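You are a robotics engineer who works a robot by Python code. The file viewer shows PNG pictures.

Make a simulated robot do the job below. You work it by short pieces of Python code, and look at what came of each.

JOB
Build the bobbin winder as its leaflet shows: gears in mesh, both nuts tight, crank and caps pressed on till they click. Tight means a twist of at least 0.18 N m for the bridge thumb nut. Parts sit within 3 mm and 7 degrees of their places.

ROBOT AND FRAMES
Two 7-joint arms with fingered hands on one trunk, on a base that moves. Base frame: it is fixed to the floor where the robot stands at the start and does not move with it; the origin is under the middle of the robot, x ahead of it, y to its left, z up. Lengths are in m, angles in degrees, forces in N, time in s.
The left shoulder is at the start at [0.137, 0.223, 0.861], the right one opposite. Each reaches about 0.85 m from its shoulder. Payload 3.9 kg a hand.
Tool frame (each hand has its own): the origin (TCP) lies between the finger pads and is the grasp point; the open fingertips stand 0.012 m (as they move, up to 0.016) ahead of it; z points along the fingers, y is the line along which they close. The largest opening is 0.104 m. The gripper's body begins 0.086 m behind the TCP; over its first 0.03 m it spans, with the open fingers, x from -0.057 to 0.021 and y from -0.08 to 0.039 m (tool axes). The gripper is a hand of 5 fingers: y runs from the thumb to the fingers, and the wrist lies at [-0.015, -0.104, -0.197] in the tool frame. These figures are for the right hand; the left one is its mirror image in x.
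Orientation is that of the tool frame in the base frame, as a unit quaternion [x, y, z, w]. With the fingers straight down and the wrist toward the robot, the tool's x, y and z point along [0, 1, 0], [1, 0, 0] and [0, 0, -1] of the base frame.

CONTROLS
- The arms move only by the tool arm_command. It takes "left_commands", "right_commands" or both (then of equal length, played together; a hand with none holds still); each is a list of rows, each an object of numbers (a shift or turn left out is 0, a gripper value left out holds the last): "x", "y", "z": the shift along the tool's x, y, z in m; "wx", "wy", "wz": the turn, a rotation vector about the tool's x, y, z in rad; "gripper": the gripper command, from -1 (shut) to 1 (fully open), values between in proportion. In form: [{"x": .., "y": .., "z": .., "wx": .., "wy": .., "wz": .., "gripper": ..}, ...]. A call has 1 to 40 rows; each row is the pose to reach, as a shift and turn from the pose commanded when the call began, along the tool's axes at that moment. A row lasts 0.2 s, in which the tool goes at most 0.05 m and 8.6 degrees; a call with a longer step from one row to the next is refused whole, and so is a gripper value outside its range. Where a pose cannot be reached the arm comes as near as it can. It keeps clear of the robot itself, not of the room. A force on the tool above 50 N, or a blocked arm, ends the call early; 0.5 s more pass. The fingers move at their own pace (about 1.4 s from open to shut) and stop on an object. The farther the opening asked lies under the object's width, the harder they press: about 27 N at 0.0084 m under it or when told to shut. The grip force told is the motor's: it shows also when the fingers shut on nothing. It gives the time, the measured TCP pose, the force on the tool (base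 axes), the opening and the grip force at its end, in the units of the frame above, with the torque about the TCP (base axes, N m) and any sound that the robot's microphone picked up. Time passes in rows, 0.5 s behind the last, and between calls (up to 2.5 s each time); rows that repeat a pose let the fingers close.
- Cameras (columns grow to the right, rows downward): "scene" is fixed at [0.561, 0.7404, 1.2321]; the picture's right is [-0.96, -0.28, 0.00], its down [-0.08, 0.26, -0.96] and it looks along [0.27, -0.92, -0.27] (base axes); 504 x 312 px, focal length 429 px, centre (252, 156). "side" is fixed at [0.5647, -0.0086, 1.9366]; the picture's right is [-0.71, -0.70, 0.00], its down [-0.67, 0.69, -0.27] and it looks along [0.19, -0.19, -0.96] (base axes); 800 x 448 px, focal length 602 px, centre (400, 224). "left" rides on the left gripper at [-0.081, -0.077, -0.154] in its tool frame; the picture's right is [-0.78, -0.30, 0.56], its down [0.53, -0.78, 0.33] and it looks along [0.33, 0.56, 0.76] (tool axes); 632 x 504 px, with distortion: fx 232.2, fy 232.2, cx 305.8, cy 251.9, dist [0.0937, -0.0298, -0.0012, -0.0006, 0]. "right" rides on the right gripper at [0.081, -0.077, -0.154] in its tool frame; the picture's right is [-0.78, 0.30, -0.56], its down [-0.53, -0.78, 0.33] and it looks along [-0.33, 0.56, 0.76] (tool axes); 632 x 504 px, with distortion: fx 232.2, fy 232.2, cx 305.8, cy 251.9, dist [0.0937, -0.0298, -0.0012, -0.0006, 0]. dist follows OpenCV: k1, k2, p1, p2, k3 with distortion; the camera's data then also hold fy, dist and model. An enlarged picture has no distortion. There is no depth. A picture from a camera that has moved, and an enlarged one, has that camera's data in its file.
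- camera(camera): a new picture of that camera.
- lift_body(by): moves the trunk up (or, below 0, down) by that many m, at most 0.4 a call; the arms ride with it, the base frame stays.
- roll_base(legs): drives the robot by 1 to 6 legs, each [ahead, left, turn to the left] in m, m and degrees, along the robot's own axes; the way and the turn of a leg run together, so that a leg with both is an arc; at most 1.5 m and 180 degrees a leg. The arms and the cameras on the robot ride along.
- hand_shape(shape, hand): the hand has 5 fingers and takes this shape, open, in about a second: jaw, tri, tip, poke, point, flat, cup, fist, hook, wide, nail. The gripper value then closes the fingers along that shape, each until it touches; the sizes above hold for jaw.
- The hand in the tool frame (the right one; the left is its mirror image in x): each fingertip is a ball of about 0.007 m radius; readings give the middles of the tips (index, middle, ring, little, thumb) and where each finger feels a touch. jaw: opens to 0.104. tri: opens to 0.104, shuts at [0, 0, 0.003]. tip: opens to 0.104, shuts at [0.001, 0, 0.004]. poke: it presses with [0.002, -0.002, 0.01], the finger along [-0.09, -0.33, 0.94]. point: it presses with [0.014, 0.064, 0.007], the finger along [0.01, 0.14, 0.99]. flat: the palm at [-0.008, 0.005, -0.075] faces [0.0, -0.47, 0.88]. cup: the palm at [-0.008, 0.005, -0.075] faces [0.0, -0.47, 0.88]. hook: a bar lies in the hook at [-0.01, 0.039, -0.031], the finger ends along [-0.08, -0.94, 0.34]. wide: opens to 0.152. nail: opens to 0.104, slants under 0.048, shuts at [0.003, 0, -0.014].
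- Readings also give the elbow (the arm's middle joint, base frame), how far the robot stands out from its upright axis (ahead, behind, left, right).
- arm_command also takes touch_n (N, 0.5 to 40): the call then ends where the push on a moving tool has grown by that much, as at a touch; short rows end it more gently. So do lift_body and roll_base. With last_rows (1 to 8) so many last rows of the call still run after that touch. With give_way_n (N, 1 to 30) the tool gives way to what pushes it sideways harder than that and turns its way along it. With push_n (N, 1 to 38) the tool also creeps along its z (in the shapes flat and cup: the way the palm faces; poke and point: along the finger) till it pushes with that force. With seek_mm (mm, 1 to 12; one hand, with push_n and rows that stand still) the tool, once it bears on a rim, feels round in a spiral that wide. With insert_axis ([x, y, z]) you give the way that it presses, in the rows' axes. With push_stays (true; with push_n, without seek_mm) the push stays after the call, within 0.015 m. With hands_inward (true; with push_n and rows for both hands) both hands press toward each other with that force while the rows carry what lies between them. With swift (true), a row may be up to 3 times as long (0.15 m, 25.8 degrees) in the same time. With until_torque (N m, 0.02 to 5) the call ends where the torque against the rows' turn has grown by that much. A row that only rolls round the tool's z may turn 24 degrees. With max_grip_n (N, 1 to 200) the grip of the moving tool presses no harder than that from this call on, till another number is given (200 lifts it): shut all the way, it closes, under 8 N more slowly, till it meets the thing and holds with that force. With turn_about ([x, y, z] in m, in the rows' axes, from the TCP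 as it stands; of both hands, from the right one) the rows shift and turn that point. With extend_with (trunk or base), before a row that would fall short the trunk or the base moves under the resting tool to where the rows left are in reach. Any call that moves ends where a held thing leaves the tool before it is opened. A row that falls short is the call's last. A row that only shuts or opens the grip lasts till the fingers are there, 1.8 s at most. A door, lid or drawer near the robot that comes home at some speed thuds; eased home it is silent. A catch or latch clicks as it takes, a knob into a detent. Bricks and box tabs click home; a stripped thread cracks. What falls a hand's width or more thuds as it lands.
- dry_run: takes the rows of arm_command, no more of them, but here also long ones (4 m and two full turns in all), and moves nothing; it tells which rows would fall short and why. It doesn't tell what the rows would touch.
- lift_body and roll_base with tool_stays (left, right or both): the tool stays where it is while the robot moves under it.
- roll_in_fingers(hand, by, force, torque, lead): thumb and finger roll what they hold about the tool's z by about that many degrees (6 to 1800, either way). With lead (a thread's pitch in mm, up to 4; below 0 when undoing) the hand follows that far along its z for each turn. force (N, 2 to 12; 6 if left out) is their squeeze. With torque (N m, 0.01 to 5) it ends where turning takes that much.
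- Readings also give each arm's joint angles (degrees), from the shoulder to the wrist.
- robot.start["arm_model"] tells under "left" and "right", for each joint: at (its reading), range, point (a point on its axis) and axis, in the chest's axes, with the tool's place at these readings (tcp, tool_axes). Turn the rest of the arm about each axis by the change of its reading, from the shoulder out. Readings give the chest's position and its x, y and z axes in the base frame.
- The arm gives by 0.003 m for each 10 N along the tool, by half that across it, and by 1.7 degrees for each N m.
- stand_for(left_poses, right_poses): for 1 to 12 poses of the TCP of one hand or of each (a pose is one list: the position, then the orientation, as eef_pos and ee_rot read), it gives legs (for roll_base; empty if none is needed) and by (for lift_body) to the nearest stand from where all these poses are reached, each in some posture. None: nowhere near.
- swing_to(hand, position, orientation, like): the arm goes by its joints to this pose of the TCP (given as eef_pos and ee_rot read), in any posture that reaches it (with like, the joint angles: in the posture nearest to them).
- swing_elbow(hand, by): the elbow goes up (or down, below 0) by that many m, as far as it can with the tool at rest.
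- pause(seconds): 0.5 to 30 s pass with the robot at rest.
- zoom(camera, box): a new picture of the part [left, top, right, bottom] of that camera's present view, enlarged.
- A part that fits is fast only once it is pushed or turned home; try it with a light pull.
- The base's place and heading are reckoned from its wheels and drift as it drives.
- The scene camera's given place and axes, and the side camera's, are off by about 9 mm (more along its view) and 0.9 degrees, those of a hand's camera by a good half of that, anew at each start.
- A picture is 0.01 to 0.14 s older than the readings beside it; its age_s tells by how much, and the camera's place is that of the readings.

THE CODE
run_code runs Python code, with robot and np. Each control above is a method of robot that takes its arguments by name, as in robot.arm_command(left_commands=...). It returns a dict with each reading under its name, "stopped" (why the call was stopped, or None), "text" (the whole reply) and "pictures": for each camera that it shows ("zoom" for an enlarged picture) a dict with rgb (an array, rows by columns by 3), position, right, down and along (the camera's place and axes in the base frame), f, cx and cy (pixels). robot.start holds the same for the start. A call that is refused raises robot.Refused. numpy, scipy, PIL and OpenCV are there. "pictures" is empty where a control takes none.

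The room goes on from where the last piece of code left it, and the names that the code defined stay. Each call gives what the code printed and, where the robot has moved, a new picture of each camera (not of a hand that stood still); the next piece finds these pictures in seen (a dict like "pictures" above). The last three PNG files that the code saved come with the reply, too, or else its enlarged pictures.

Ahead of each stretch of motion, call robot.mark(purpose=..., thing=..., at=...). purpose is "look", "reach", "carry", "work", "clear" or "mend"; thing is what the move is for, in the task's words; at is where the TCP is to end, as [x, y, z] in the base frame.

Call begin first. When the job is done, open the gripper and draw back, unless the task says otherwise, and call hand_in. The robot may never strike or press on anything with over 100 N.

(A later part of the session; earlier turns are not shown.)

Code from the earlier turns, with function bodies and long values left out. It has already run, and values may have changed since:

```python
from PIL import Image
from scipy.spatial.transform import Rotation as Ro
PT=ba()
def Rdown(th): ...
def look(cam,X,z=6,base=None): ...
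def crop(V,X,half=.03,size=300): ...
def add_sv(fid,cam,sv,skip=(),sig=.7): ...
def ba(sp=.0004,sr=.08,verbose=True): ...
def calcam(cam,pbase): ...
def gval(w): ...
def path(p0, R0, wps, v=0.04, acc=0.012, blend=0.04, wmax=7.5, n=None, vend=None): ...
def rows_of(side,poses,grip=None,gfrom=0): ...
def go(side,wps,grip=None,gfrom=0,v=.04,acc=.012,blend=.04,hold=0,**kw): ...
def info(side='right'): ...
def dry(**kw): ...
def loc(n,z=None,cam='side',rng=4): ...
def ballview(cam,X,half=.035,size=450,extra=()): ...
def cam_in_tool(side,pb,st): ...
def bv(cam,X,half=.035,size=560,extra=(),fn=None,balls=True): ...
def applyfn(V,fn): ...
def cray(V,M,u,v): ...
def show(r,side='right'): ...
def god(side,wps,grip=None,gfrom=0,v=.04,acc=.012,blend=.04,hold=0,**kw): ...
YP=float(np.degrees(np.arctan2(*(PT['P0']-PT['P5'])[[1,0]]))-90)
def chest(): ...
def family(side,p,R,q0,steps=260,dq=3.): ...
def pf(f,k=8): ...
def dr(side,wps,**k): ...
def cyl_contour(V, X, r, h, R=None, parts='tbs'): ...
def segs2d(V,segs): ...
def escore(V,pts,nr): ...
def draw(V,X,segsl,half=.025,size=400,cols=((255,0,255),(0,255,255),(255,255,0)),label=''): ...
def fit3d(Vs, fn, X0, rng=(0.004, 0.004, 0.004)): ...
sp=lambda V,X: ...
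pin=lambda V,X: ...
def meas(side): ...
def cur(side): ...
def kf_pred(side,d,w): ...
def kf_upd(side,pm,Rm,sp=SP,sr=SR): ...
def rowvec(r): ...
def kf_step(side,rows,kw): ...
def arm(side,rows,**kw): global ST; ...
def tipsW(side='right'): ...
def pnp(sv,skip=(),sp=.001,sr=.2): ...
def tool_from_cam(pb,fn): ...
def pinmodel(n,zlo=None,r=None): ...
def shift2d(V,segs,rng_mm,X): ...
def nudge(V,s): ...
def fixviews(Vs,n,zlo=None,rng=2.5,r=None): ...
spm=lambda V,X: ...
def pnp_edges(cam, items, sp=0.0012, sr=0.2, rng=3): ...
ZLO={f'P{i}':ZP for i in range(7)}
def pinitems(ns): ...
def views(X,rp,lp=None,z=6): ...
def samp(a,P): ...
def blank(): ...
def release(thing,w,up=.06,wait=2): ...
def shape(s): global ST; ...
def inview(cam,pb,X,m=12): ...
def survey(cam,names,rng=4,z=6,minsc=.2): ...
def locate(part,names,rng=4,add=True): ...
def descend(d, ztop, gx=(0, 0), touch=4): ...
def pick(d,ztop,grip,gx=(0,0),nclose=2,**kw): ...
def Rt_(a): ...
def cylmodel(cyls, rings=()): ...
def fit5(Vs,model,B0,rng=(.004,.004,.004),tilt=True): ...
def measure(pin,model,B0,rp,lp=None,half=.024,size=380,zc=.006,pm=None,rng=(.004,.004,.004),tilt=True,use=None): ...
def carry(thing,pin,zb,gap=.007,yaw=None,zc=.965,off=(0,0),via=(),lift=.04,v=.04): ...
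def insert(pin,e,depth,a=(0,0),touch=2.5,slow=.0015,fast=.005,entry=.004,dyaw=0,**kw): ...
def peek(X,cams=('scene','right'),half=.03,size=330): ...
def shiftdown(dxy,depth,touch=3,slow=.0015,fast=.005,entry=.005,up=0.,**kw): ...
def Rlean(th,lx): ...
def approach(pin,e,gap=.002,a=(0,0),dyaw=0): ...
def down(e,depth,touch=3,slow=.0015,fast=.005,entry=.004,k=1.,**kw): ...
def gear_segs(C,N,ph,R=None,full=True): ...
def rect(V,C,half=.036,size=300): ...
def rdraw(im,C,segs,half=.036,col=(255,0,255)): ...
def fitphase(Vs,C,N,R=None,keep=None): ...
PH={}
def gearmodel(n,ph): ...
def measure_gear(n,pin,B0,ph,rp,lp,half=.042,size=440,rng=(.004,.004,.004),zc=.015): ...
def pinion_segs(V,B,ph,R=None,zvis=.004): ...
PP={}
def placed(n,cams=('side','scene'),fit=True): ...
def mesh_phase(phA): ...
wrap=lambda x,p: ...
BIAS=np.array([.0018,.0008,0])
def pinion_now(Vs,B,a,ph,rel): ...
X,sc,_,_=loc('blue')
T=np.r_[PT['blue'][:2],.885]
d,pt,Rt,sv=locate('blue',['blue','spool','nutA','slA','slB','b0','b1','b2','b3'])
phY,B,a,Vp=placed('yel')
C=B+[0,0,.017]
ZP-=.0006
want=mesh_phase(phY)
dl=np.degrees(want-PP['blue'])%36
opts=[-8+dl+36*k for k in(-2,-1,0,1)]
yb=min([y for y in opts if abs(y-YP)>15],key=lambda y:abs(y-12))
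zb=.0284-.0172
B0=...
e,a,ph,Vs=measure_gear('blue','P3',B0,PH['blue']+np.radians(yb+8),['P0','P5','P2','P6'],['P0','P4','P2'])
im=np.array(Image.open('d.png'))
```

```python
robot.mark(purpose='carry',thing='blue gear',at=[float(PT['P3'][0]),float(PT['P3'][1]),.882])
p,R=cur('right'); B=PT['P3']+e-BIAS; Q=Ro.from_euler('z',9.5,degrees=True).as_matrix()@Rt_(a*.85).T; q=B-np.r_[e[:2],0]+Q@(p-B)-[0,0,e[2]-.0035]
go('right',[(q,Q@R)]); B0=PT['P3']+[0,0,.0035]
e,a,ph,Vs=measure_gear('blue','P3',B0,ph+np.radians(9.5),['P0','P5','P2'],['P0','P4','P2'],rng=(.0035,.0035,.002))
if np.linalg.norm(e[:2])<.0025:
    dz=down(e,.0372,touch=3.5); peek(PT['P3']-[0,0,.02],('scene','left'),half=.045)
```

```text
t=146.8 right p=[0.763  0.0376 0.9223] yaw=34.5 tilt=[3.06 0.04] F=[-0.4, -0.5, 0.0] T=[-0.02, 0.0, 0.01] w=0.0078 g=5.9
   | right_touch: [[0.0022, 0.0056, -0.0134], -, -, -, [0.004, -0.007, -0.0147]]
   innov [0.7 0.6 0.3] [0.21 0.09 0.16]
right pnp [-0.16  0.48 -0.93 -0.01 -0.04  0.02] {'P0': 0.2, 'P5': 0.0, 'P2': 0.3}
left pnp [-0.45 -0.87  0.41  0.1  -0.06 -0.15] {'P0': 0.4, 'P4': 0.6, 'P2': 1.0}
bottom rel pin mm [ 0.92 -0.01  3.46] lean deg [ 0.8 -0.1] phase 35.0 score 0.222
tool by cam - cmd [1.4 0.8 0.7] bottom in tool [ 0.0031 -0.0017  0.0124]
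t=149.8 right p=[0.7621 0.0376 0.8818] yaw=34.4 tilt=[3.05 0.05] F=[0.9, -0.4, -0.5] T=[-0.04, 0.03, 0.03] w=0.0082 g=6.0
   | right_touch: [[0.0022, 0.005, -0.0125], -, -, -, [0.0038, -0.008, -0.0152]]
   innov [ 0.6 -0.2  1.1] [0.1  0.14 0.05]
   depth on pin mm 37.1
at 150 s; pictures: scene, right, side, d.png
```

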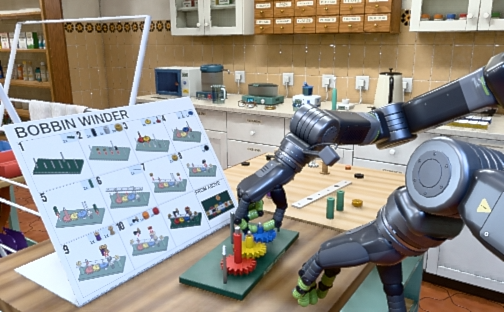

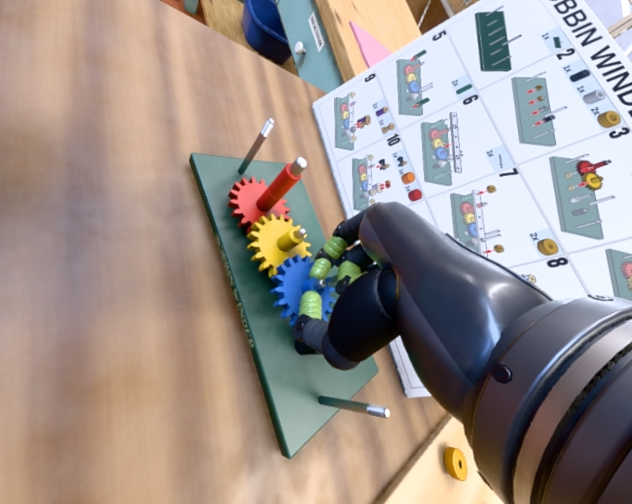

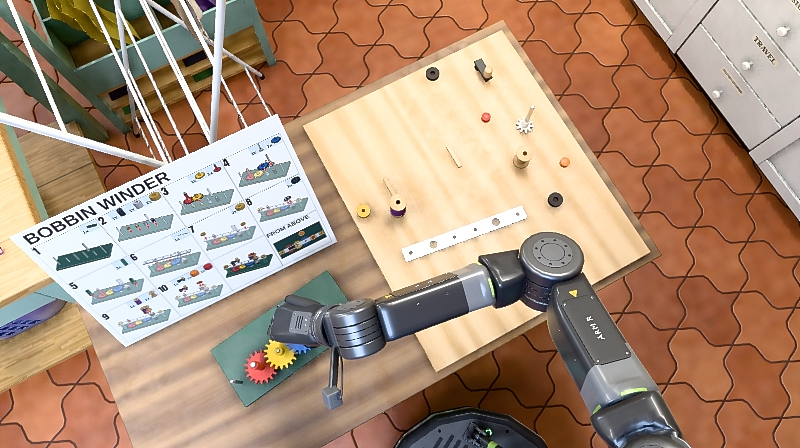

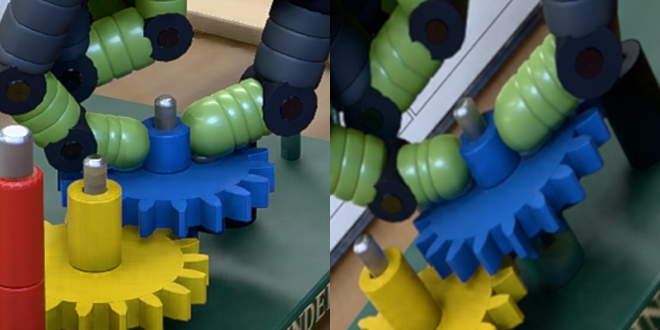

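```python
release('blue gear',.022,.087)
X,sc,_,_=loc('wht'); print(X,sc,PT['wht'])
T=np.r_[PT['wht'][:2],.95]
robot.mark(purpose='reach',thing='white gear',at=[float(T[0]),float(T[1]),.875])
shape('tri')
god('right',[([.76,-.15,.98],Rdown(5)),([T[0],T[1]+.01,.975],Rdown(-25)),(T,None)],grip=.03,v=.045,blend=.06); info()
d,pt,Rt,sv=locate('wht',['wht','bob','washA','spool','b5','b4'])
placed('red'); placed('yel'); phB,B,a,Vp=placed('blue')
ims=[]
for c in('scene','right'):
    X=pt+[0,0,.03]; V=look(c,X,3); ims.append(draw(V,X,[[pt+np.array([[0,0,z]]) for z in np.arange(0,.081,.01)]],half=.06,size=450))
C=B+[0,0,.017]; Image.fromarray(np.hstack(ims+[rdraw(rect(Vp[0],C,.06,450),C,gear_segs(C,18,phB),.06)])).save('d.png')
```

```text
t=152.7 right p=[0.7574 0.0377 0.9688] yaw=34.5 tilt=[3.05 0.06] F=[0.4, -0.3, 0.6] T=[-0.03, 0.0, 0.0] w=0.0226 g=0.1
   innov [-0.5  1.8  1.1] [0.09 0.13 0.05]
[ 0.7547 -0.5491  0.93  ] 0.3013886903978316 [ 0.7547 -0.5492  0.93  ]
shape tri None
t=158.6 right p=[ 0.7547 -0.5489  0.9498] yaw=-25.0 tilt=[0.01 0.01] F=[-0.3, 0.1, -0.2] T=[0.02, -0.02, 0.01] w=0.0294 g=0.1
   innov [ 0.1  2.6 -0.8] [-0.04 -0.16 -0.07]
tips [[0.0093, 0.0216, 0.0045], [-0.0091, 0.022, 0.0033], [-0.0244, -0.0078, -0.0553], [-0.0364, -0.0069, -0.0615], [0.0, -0.0225, 0.0031]] 
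q [40.4, 91.2, -47.5, 76.4, 76.1, -47.6, 28.5] elbow [0.355, -0.4744, 1.1897] chest [0.2019, 0.0553, 1.1883]
pnp [-0.04  1.23  0.31  0.21 -0.01  0.05] {'wht': 1.2, 'bob': 0.7, 'washA': 0.4}
tool by cam [ 0.7558 -0.5476  0.9487] [0.42 0.08] minus cmd mm [ 1.1  1.3 -1.2] | part in tool [-0.002  -0.0005  0.0187]
red off seat mm [ 0.1  0.2 -0.1] lean [ 0.1 -0.1] phase 19.0 score 0.295
yel off seat mm [-0.1  0.3 -0.1] lean [0.3 0.5] phase 0.7 score 0.302
blue off seat mm [ 0.3 -0.2 -0.1] lean [0.1 0.2] phase 13.3 score 0.325
at 159 s; pictures: scene, right, side, d.png
```

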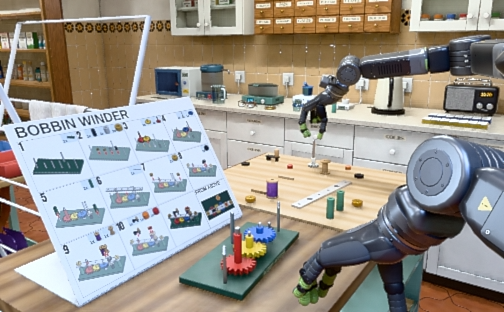

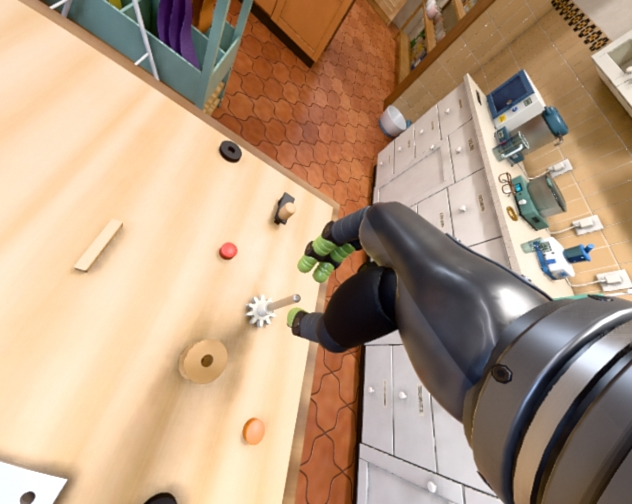

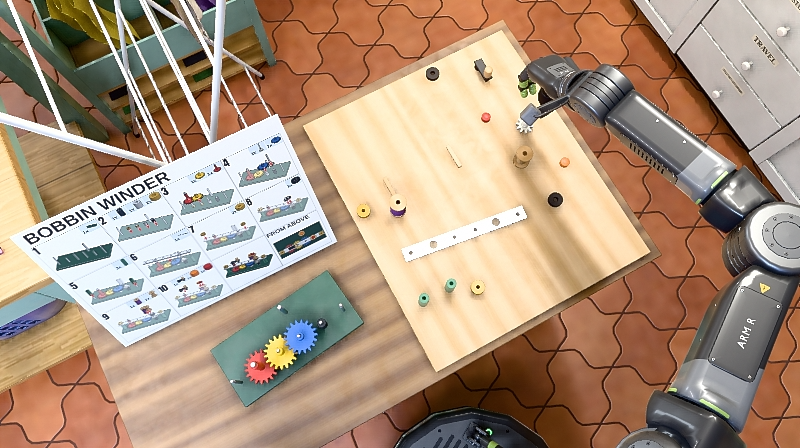

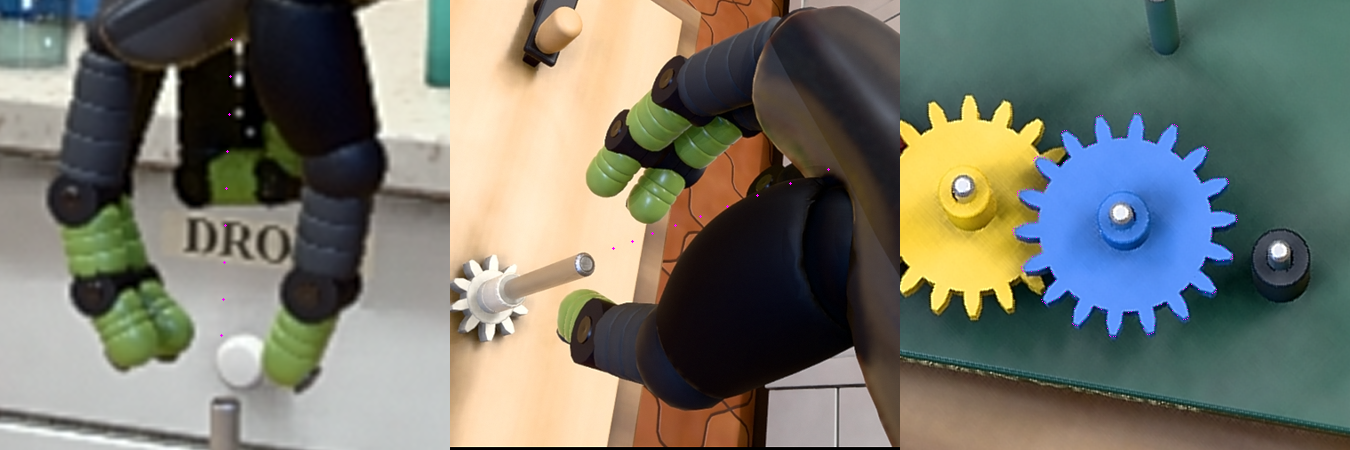

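```python
want=mesh_phase(phB); dl=np.degrees(want-PH['wht'])%36; opts=[-25+dl+36*k for k in(-1,0,1)]; yw=min(opts,key=lambda y:abs(y-(YP-3))); print(np.round(opts,1),yw)
pick(d,-.0565,8,nclose=3)
zb=.083-.0565
B0=carry('white gear','P4',zb,gap=.009,yaw=yw,zc=.965,lift=.05,off=(.0005,.0005))
e,a,ph,Vs=measure_gear('wht','P4',B0,PH['wht']+np.radians(yw+25),['P0','P2','P3','P6'],['P0','P2','P3'],half=.04,zc=.03)
print('want',np.degrees(want)%36,'have',np.degrees(ph)%36)
```

```text
[-56. -20.  16.] -19.982273458632143
t=163.2 right p=[ 0.7535 -0.5493  0.8743] yaw=-25.0 tilt=[0.02 0.04] F=[-0.3, -0.4, 1.0] T=[0.01, 0.03, 0.04] w=0.0041 g=6.1
   | right_mean force: [-0.11, 0.22, 0.02]
   | right_touch: [[0.0043, 0.0052, 0.0041], [-0.0055, 0.0066, 0.0039], -, -, [-0.0009, -0.0058, 0.0036]]
   innov [ 0.7  0.1 -1.6] [-0.05 -0.15 -0.06]
tips [[0.0092, 0.008, 0.0043], [-0.0079, 0.0094, 0.0037], [-0.0253, -0.0071, -0.0615], [-0.0355, -0.0086, -0.0657], [0.0019, -0.0111, 0.0032]]
t=168.3 right p=[ 0.7511 -0.0025  0.9266] yaw=-20.0 tilt=[0. 0.] F=[-0.3, 0.6, 0.0] T=[-0.03, 0.0, 0.0] w=0.0041 g=5.5
   | right_touch: [[0.0049, 0.0051, 0.004], [-0.0051, 0.006, 0.0036], -, -, [-0.0002, -0.0064, 0.0025]]
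   innov [-1.6 -1.8  0.4] [-0.   -0.    0.03]
q [60.3, 31.2, -61.7, 107.0, 28.0, -106.9, 84.3] elbow [0.5581, -0.2637, 1.0445]
right pnp [-0.62  0.93  0.24 -0.09 -0.21 -0.14] {'P0': 0.2, 'P2': 0.3, 'P3': 0.6, 'P6': 1.1}
left pnp [-0.01 -0.44  1.04  0.    0.03 -0.05] {'P0': 0.6, 'P2': 1.2, 'P3': 19.7}
bottom rel pin mm [-1.96 -3.21  7.96] lean deg [ 1.4 -0.6] phase 37.8 score 0.182
tool by cam - cmd [-0.   0.1  0.1] bottom in tool [-0.0017  0.0015  0.0277]
want 2.6177265413678583 have 1.8000000000000043
at 168 s; pictures: scene, right, side, d.png
```

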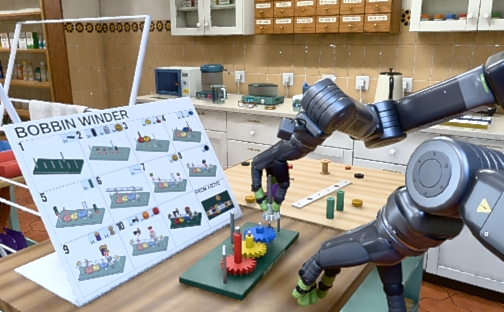

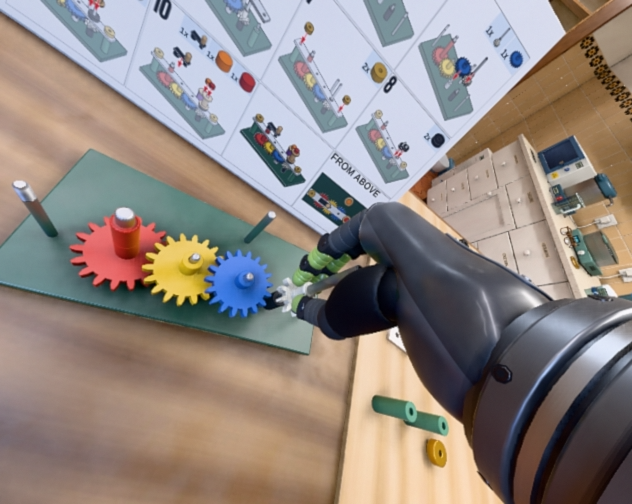

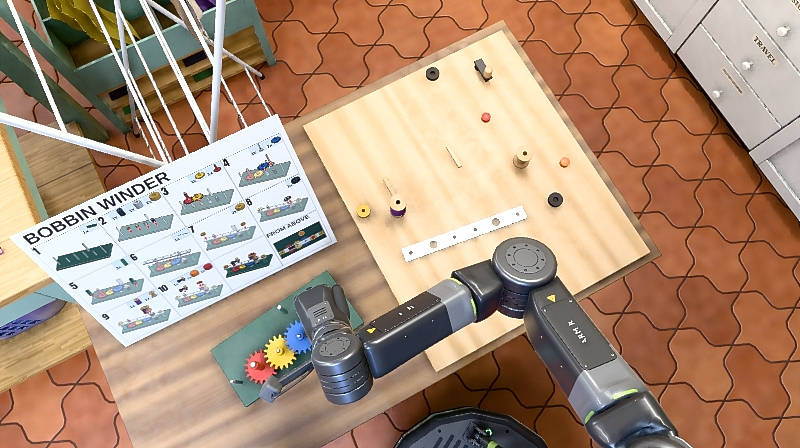

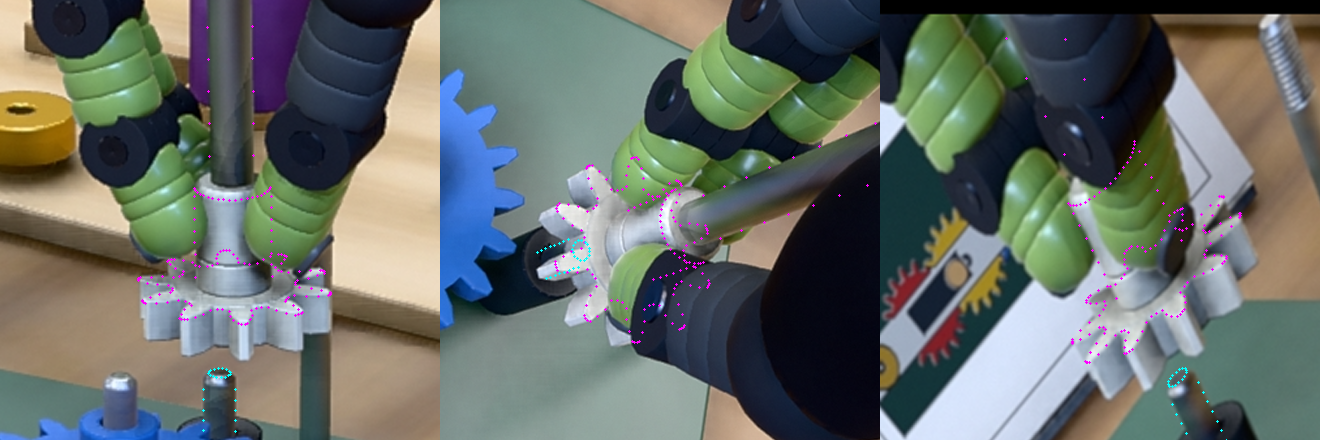

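```python
robot.mark(purpose='carry',thing='white gear',at=[float(PT['P4'][0]),float(PT['P4'][1]),.906])
B0=approach('P4',e,.003,a*.6,dyaw=.8)
e,a,ph,Vs=measure_gear('wht','P4',B0,ph,['P0','P2','P3','P6'],['P0','P2','P5','P4'],half=.03,zc=.012,rng=(.003,.003,.002))
if np.linalg.norm(e[:2])<.0025:
    dz=down(e,.0125,touch=3,entry=.007,fast=.003); peek(PT['P4']+[0,0,.005],('scene','right','left'),half=.035)
```

```text
t=169.1 right p=[0.7525 0.0007 0.9215] yaw=-19.2 tilt=[ 0.81 -0.33] F=[0.2, 0.0, 0.2] T=[-0.02, -0.02, 0.0] w=0.0041 g=5.6
   | right_touch: [[0.005, 0.0055, 0.0045], [-0.0051, 0.0058, 0.0046], -, -, [0.0013, -0.0055, 0.0024]]
   innov [-1.2 -1.5 -1.2] [-0.11  0.24 -0.21]
right pnp [-0.21 -0.47  0.64  0.04 -0.05  0.1 ] {'P0': 0.1, 'P2': 1.6, 'P3': 3.5, 'P6': 0.3}
left pnp [ 0.58 -0.36  0.5   0.11  0.16 -0.56] {'P0': 0.3, 'P2': 5.1, 'P5': 1.7, 'P4': 2.2}
bottom rel pin mm [0.72 1.46 2.24] lean deg [ 1.1 -1.5] phase 38.4 score 0.178
tool by cam - cmd [ 1.1  1.  -1.3] bottom in tool [-0.0011  0.001   0.0269]
t=171.3 right p=[ 0.7518 -0.0007  0.9069] yaw=-19.2 tilt=[ 0.78 -0.33] F=[-0.6, 1.4, 0.0] T=[0.01, 0.02, -0.01] w=0.0041 g=5.9
   | right_touch: [[0.0052, 0.0045, 0.0038], [-0.0051, 0.0059, 0.0038], -, -, [0.0004, -0.0059, 0.0035]]
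   innov [ 0.1 -0.2  0.8] [-0.07  0.38 -0.21]
   depth on pin mm 12.4
at 171 s; pictures: scene, right, side, d.png
```

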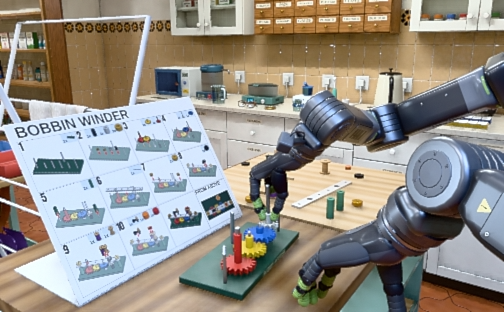

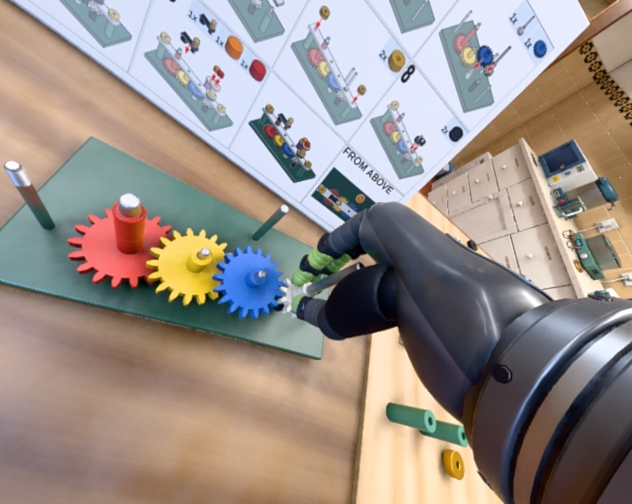

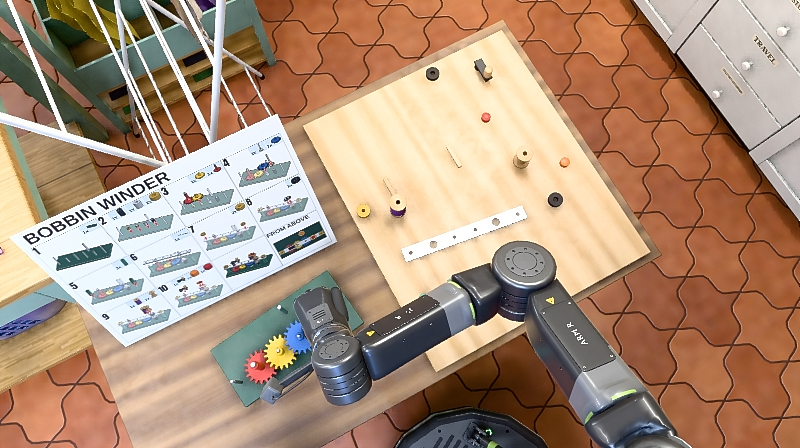

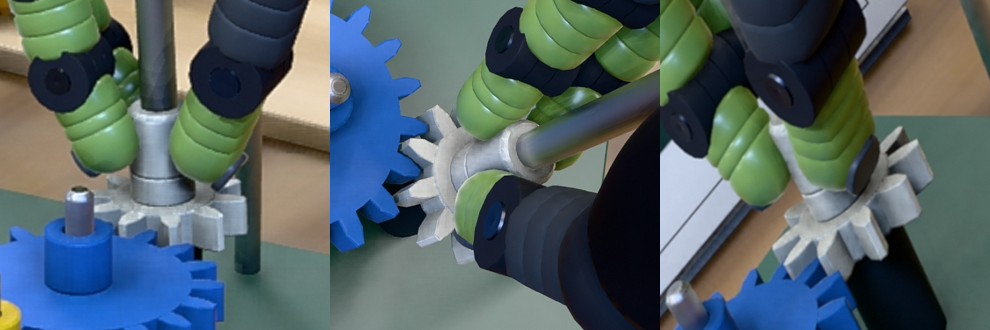

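```python
release('white gear',.028,.085)
X,sc,_,_=loc('slA'); print(X,sc,PT['slA'])
T=np.r_[PT['slA'][:2],.915]
robot.mark(purpose='reach',thing='green sleeve',at=[float(T[0]),float(T[1]),.889])
god('right',[([.69,-.09,.99],Rdown(-14)),([T[0],T[1],.96],Rdown(-10)),(T,None)],grip=.034,blend=.05); info()
d,pt,Rt,sv=locate('slA',['slA','slB','nutA','spool','P5','P3','P2','P0','b0'])
phW,B,a,Vp=placed('wht',('scene','right'))
X=PT['P4']+[0,0,.02]; Image.fromarray(np.hstack([draw(V,X,[gearmodel('wht',phW)(V,B,a)],half=.06,size=400) for V in Vp])).save('d.png')
```

```text
t=174.2 right p=[ 0.7508 -0.0002  0.9916] yaw=-19.2 tilt=[ 0.75 -0.35] F=[-0.9, -0.5, 0.1] T=[0.0, 0.0, 0.0] w=0.0264 g=0.1
   innov [ 1.7  0.5 -2.3] [-0.07  0.36 -0.21]
[ 0.6491 -0.1569  0.8931] 0.12018212825050438 [ 0.6548 -0.1572  0.8931]
t=177.3 right p=[ 0.6547 -0.1573  0.915 ] yaw=-10.0 tilt=[ 0.01 -0.01] F=[0.8, -0.1, -0.2] T=[-0.02, 0.03, 0.01] w=0.0316 g=0.1
   innov [-1.  -0.5  0.4] [-0.1  -0.24  0.18]
tips [[0.0092, 0.0233, 0.0048], [-0.0078, 0.0237, 0.0036], [-0.0251, -0.0071, -0.0554], [-0.0365, -0.0081, -0.0616], [0.0001, -0.0251, 0.0032]] 
q [52.3, 71.0, -64.6, 135.5, 35.8, -85.3, 83.8] elbow [0.4332, -0.4371, 1.1188] chest [0.2012, 0.0565, 1.1903]
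pnp [ 0.3  -0.07 -0.48 -0.04  0.01  0.04] {'slA': 0.2, 'nutA': 0.1, 'P5': 0.2, 'P3': 0.1}
tool by cam [ 0.6546 -0.1564  0.9155] [ 0.27 -0.03] minus cmd mm [-0.1  0.8  0.5] | part in tool [-0.0007  0.0002  0.0224]
wht off seat mm [ 0.3 -0.1 -0.2] lean [ 0.2 -0. ] phase 3.0 score 0.274
at 177 s; pictures: scene, right, side, d.png
```

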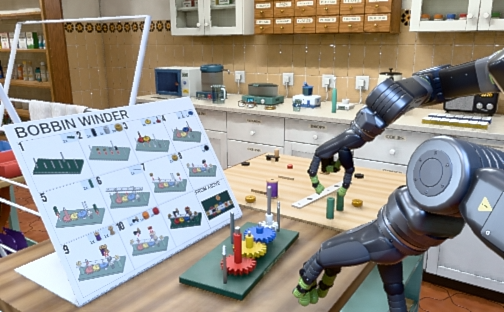

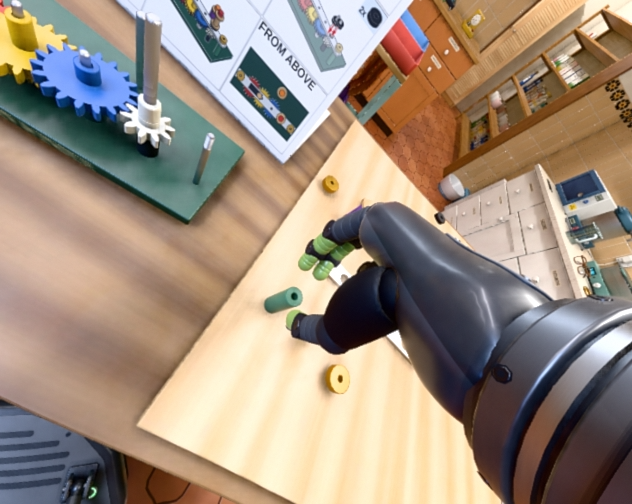

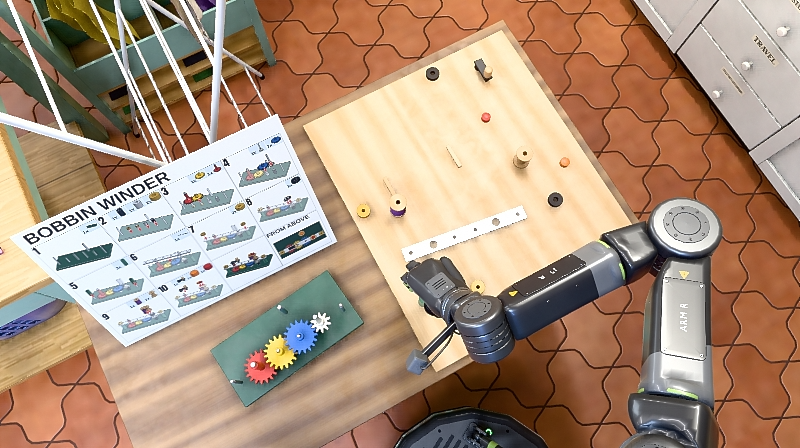

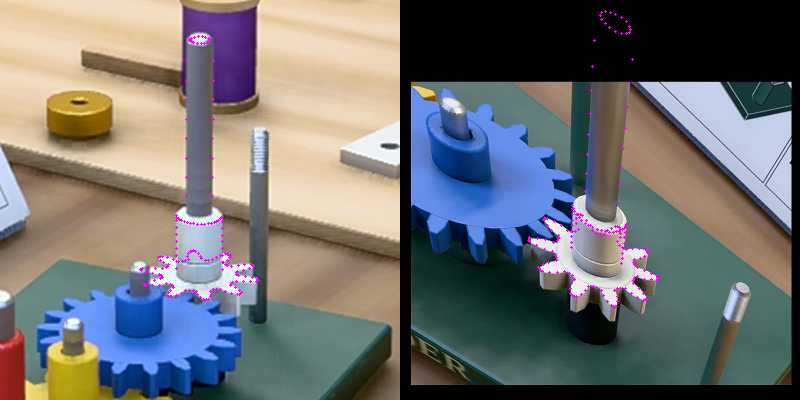

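```python
ZLO.update(P2=ZP+.043,P3=ZP+.043)
PT['W']=B+Rt_(a)[:,2]*.083; PT['Rs']=np.r_[PT['P1'][:2]+[.0001,.0002],ZP+.008+.0697]; ZLO.update(W=ZP+.055,Rs=ZP+.066); print(PT['W'],PT['Rs'])
pick(d,-.005,8,nclose=3)
zb=.046-.005; BIAS=np.array([.001,.0008,0])
B0=carry('green sleeve','P0',zb,gap=.008,zc=.985,lift=.05,via=[([.665,-.11,.985],None),([.70,.06,.985],None)],off=(.0005,.001))
msl=cylmodel([(.009,0,.046,'tbs')],[(.009,.046,('right',)),(.0035,.046,('right','scene'))])
e,a,Vs=measure('P0',msl,B0,['P0','W','P5','P3'],['P0','Rs','P2','P3','P5'],zc=.02,half=.038)
```

```text
[ 0.7543 -0.0014  0.9618] [0.7753 0.1232 0.9307]
t=180.2 right p=[ 0.6545 -0.1569  0.8876] yaw=-10.0 tilt=[ 0.03 -0.01] F=[0.2, -0.3, 0.0] T=[-0.01, -0.04, 0.0] w=0.0081 g=8.1
   | right_mean force: [-0.09, -0.08, 0.26]
   | right_touch: [[0.0052, 0.0084, 0.0035], [-0.0064, 0.0059, 0.004], -, -, [0.0008, -0.0066, 0.003]]
   innov [ 0.1  0.5 -0.1] [-0.1  -0.22  0.01]
tips [[0.0085, 0.0124, 0.0035], [-0.0094, 0.0114, 0.0037], [-0.0247, -0.0076, -0.0608], [-0.0365, -0.0072, -0.0659], [0.0013, -0.0128, 0.0025]]
t=184.3 right p=[0.7808 0.1662 0.9672] yaw=-9.8 tilt=[ 0.01 -0.02] F=[0.4, -0.2, 0.4] T=[0.0, -0.01, 0.02] w=0.0087 g=7.4
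   | right_touch: [[0.0051, 0.0082, 0.004], [-0.0061, 0.0071, 0.0044], -, -, [-0.0002, -0.0068, 0.0028]]
   innov [-0.3  1.  -0.3] [-0.18 -0.15 -0.04]
q [83.5, 8.7, -82.2, 79.8, 43.4, -94.3, 87.5] elbow [0.6071, -0.1247, 1.1424]
right pnp [-0.32 -0.31 -0.43 -0.04 -0.05 -0.04] {'P0': 16.9, 'W': 3.0, 'P5': 0.6, 'P3': 3.0}
left pnp [-0.35 -1.08  0.48  0.02  0.01 -0.14] {'P0': 0.9, 'Rs': 2.4, 'P2': 1.6, 'P3': 1.1, 'P5': 8.6}
bottom rel pin mm [-1.13 -1.11 10.77] lean deg [ 4.7 -0.3] score 0.266
tool by cam - cmd [2.1 0.9 0.7] bottom in tool [-0.0011 -0.001   0.0388]
at 184 s; pictures: scene, right, side, d.png
```

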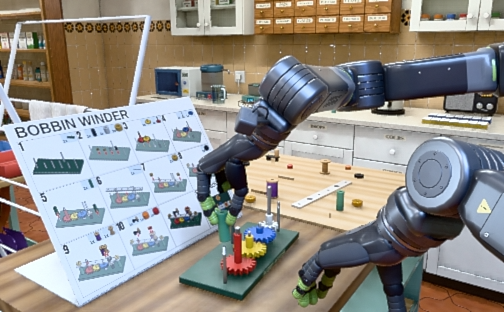

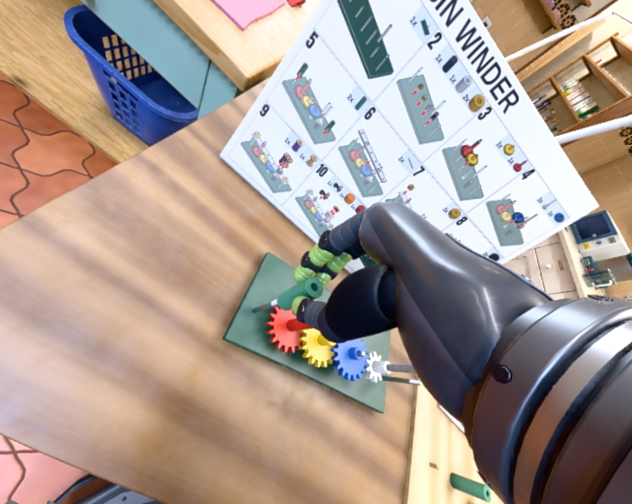

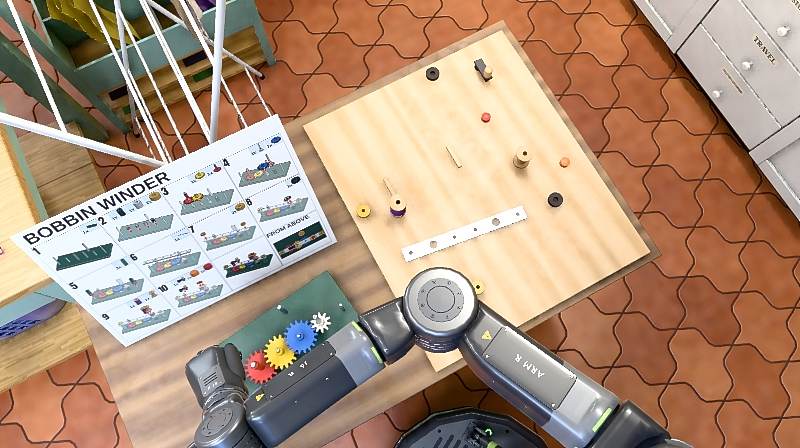

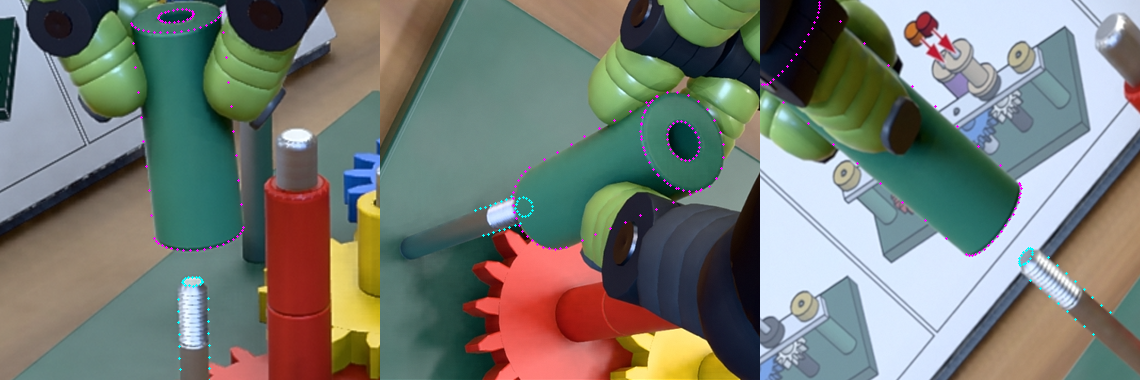

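```python
robot.mark(purpose='carry',thing='green sleeve',at=[float(PT['P0'][0]),float(PT['P0'][1]),.90])
B0=approach('P0',e,.0035,a*.9)
e,a,Vs=measure('P0',msl,B0,['P0','W','P5','P3'],['P0','Rs','P2','P3'],zc=.02,half=.038)
if np.linalg.norm(e[:2])<.0028:
    dz=down(e,.058,touch=3.5); peek(PT['P0']-[0,0,.02],('scene','left'),half=.05)
```

```text
t=185.1 right p=[0.7791 0.1675 0.9597] yaw=-9.8 tilt=[ 4.25 -0.3 ] F=[0.2, 0.7, -0.1] T=[0.01, -0.04, 0.0] w=0.0087 g=7.8
   | right_touch: [[0.0053, 0.0077, 0.004], [-0.006, 0.0065, 0.004], -, -, [-0.0001, -0.0067, 0.0026]]
   innov [-0.2 -0.3 -0.7] [-0.16 -0.01 -0.14]
right pnp [ 0.17 -0.94 -0.6   0.01  0.15 -0.15] {'P0': 0.2, 'W': 1.5, 'P5': 1.9, 'P3': 1.2}
left pnp [-0.45  0.44 -1.51  0.02 -0.1   0.07] {'P0': 15.3, 'Rs': 0.2, 'P2': 2.0, 'P3': 0.5}
bottom rel pin mm [-1.64  0.33  2.72] lean deg [0.7 0.7] score 0.252
tool by cam - cmd [ 0.6  1.6 -0.2] bottom in tool [-0.0013 -0.0011  0.0385]
t=188.9 right p=[0.7808 0.1671 0.899 ] yaw=-9.8 tilt=[ 4.26 -0.31] F=[-3.1, 0.0, 1.7] T=[0.02, -0.01, -0.01] w=0.0091 g=8.1
   | right_touch: [[0.0051, 0.0068, 0.0043], [-0.0062, 0.0056, 0.0034], -, -, [0.0001, -0.0082, 0.0029]]
   innov [ 0.3 -0.5  0. ] [-0.14 -0.01 -0.13]
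   depth on pin mm 58.0
at 189 s; pictures: scene, right, side, d.png
```

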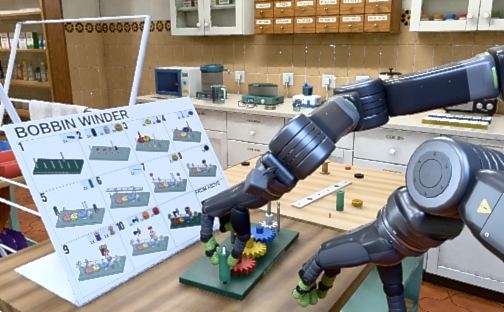

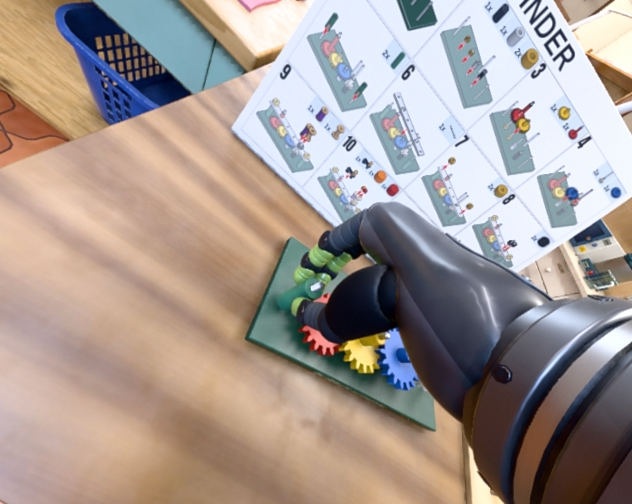

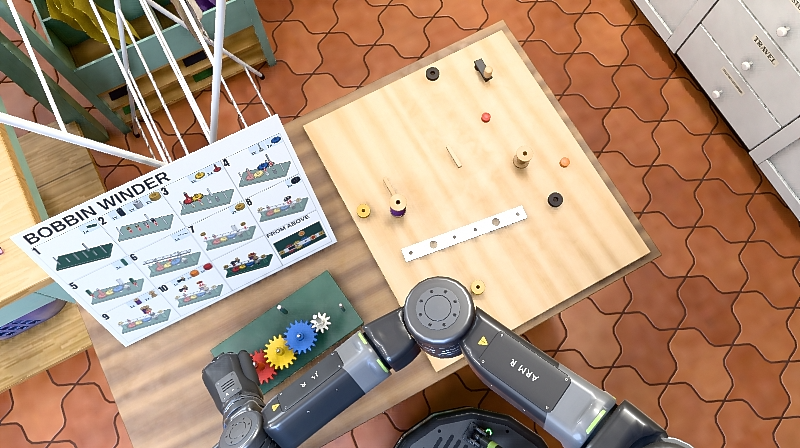

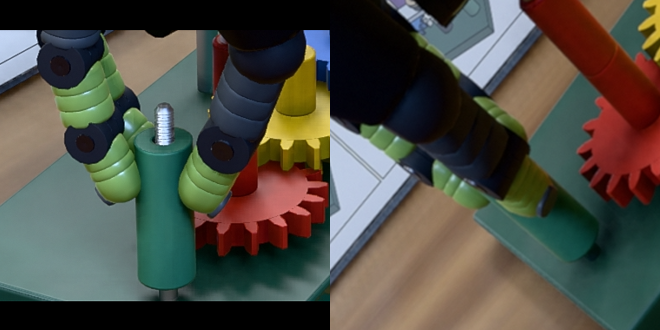

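```python
release('green sleeve',.028,.07)
T=np.r_[PT['slB'][:2],.915]
robot.mark(purpose='reach',thing='green sleeve',at=[float(T[0]),float(T[1]),.889])
god('right',[([.705,.07,.987],Rlean(-10,2)),([.66,-.12,.985],Rdown(-10)),([T[0],T[1],.955],Rdown(-8)),(T,None)],grip=.034,blend=.05,v=.045); info()
d,pt,Rt,sv=locate('slB',['slB','nutB','nutA','spool','P5','P3','b0','b1'])
def checkpins(ns=('P0','P2','P3','P5','P6'),cam='side'):
    out={}
    for n in ns:
        X,sc,_,_=loc(n,cam=cam,rng=2.5); out[n]=((X-PT[n])[:2]*1000).round(1).tolist()+[round(float(sc),2)]
    print('pins moved',out)
checkpins()
peek(PT['P2']-[0,0,.02],('scene','side'),half=.12,size=450)
```

```text
t=191.5 right p=[0.7758 0.1674 0.9687] yaw=-9.8 tilt=[ 4.26 -0.32] F=[0.1, -0.4, 0.0] T=[-0.02, -0.01, 0.0] w=0.0276 g=0.0
   innov [ 1.8 -1.3 -0.4] [-0.22 -0.09 -0.12]
t=195.4 right p=[ 0.6385 -0.2097  0.9149] yaw=-8.0 tilt=[0.02 0.01] F=[0.6, -0.8, -0.2] T=[-0.04, 0.03, -0.01] w=0.0335 g=0.0
   innov [0.  0.9 0.1] [ 0.23 -0.26 -0.11]
tips [[0.0085, 0.0241, 0.004], [-0.009, 0.0238, 0.0043], [-0.025, -0.0074, -0.0562], [-0.036, -0.0082, -0.0619], [0.0002, -0.0256, 0.0032]] 
q [63.9, 85.2, -79.8, 137.2, 38.1, -70.7, 81.5] elbow [0.3811, -0.4682, 1.1724] chest [0.2019, 0.0564, 1.1889]
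pnp [ 0.94  0.86  0.22 -0.2  -0.11 -0.08] {'slB': 0.4, 'nutB': 0.2, 'nutA': 0.2, 'spool': 0.4, 'P5': 0.3, 'b0': 0.3}
tool by cam [ 0.6398 -0.208   0.915 ] [0.1  0.16] minus cmd mm [1.3 1.7 0.1] | part in tool [-0.002  -0.001   0.0219]
pins moved {'P0': [-0.0, -0.0, 0.42], 'P2': [-0.0, -0.1, 0.38], 'P3': [-0.1, -0.0, 0.36], 'P5': [0.0, -0.1, 0.39], 'P6': [0.0, 0.0, 0.35]}
at 195 s; pictures: scene, right, side, d.png
```

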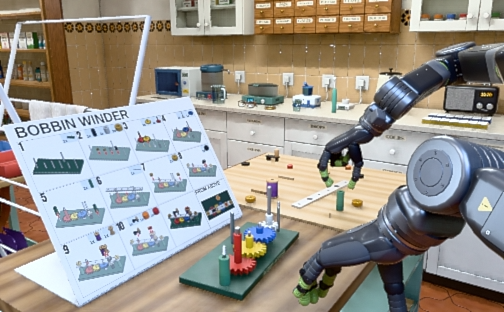

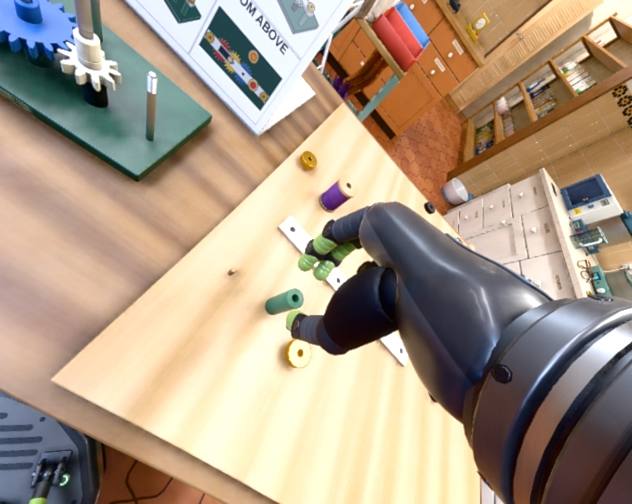

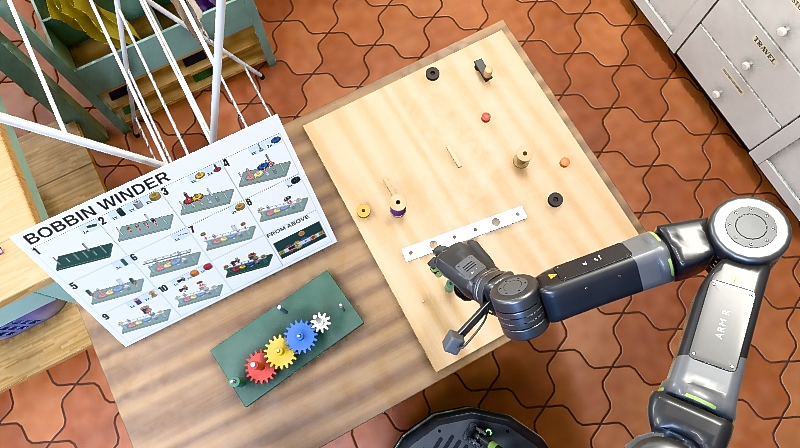

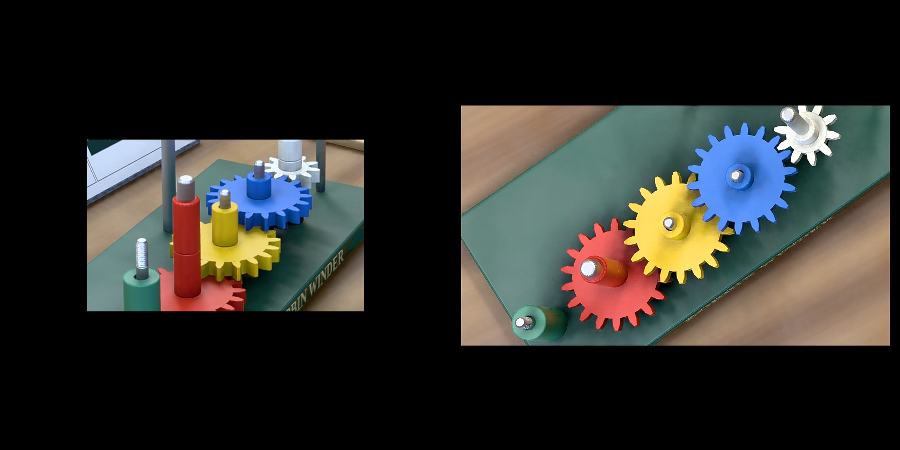

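```python
ZLO['P0']=ZP+.044
pick(d,-.007,8,nclose=3)
zb=.046-.007
B0=carry('green sleeve','P5',zb,gap=.008,zc=.975,lift=.05,via=[([.655,-.18,.975],None)],off=(0,0))
e,a,Vs=measure('P5',msl,B0,['P5','W','P3','P2','P6','P0'],['P0','Rs','P2','P3','P5'],zc=.02,half=.038)
```

```text
t=198.9 right p=[ 0.6367 -0.2103  0.886 ] yaw=-8.0 tilt=[0.02 0.02] F=[0.8, 0.3, 0.6] T=[0.0, 0.02, -0.01] w=0.0082 g=7.7
   | right_mean force: [-0.14, 0.07, 0.15]
   | right_touch: [[0.0041, 0.0068, 0.003], [-0.0058, 0.0084, 0.0041], -, -, [0.0014, -0.0069, 0.0027]]
   innov [-1.4  1.2  0.3] [ 0.22 -0.24 -0.1 ]
tips [[0.0095, 0.0102, 0.0035], [-0.0096, 0.0123, 0.0041], [-0.0245, -0.0069, -0.0613], [-0.0363, -0.0079, -0.0675], [-0.0007, -0.012, 0.0029]]
t=202.1 right p=[ 0.7453 -0.0465  0.9655] yaw=-9.8 tilt=[-0.01  0.  ] F=[-0.4, -0.3, 0.0] T=[0.01, -0.01, 0.02] w=0.0074 g=8.1
   | right_touch: [[0.0058, 0.0069, 0.004], [-0.005, 0.0079, 0.004], -, -, [0.0014, -0.0073, 0.0029]]
   innov [ 1.5 -1.3  2.2] [0.01 0.16 0.37]
q [79.3, 46.7, -78.9, 114.3, 46.1, -92.0, 83.9] elbow [0.5509, -0.3336, 1.1411]
right pnp [ 0.13 -0.38  0.06 -0.09 -0.14 -0.04] {'P5': 14.1, 'W': 0.7, 'P3': 0.3, 'P2': 0.5, 'P6': 1.3, 'P0': 0.3}
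left pnp [-0.81 -0.86  0.29 -0.01 -0.08 -0.14] {'P0': 0.6, 'Rs': 2.7, 'P2': 1.4, 'P3': 1.0, 'P5': 9.6}
bottom rel pin mm [ 3.31 -2.    9.06] lean deg [1.5 0.5] score 0.2
tool by cam - cmd [2.9 0.6 0.8] bottom in tool [-0.0015  0.0017  0.0389]
at 202 s; pictures: scene, right, side, d.png
```

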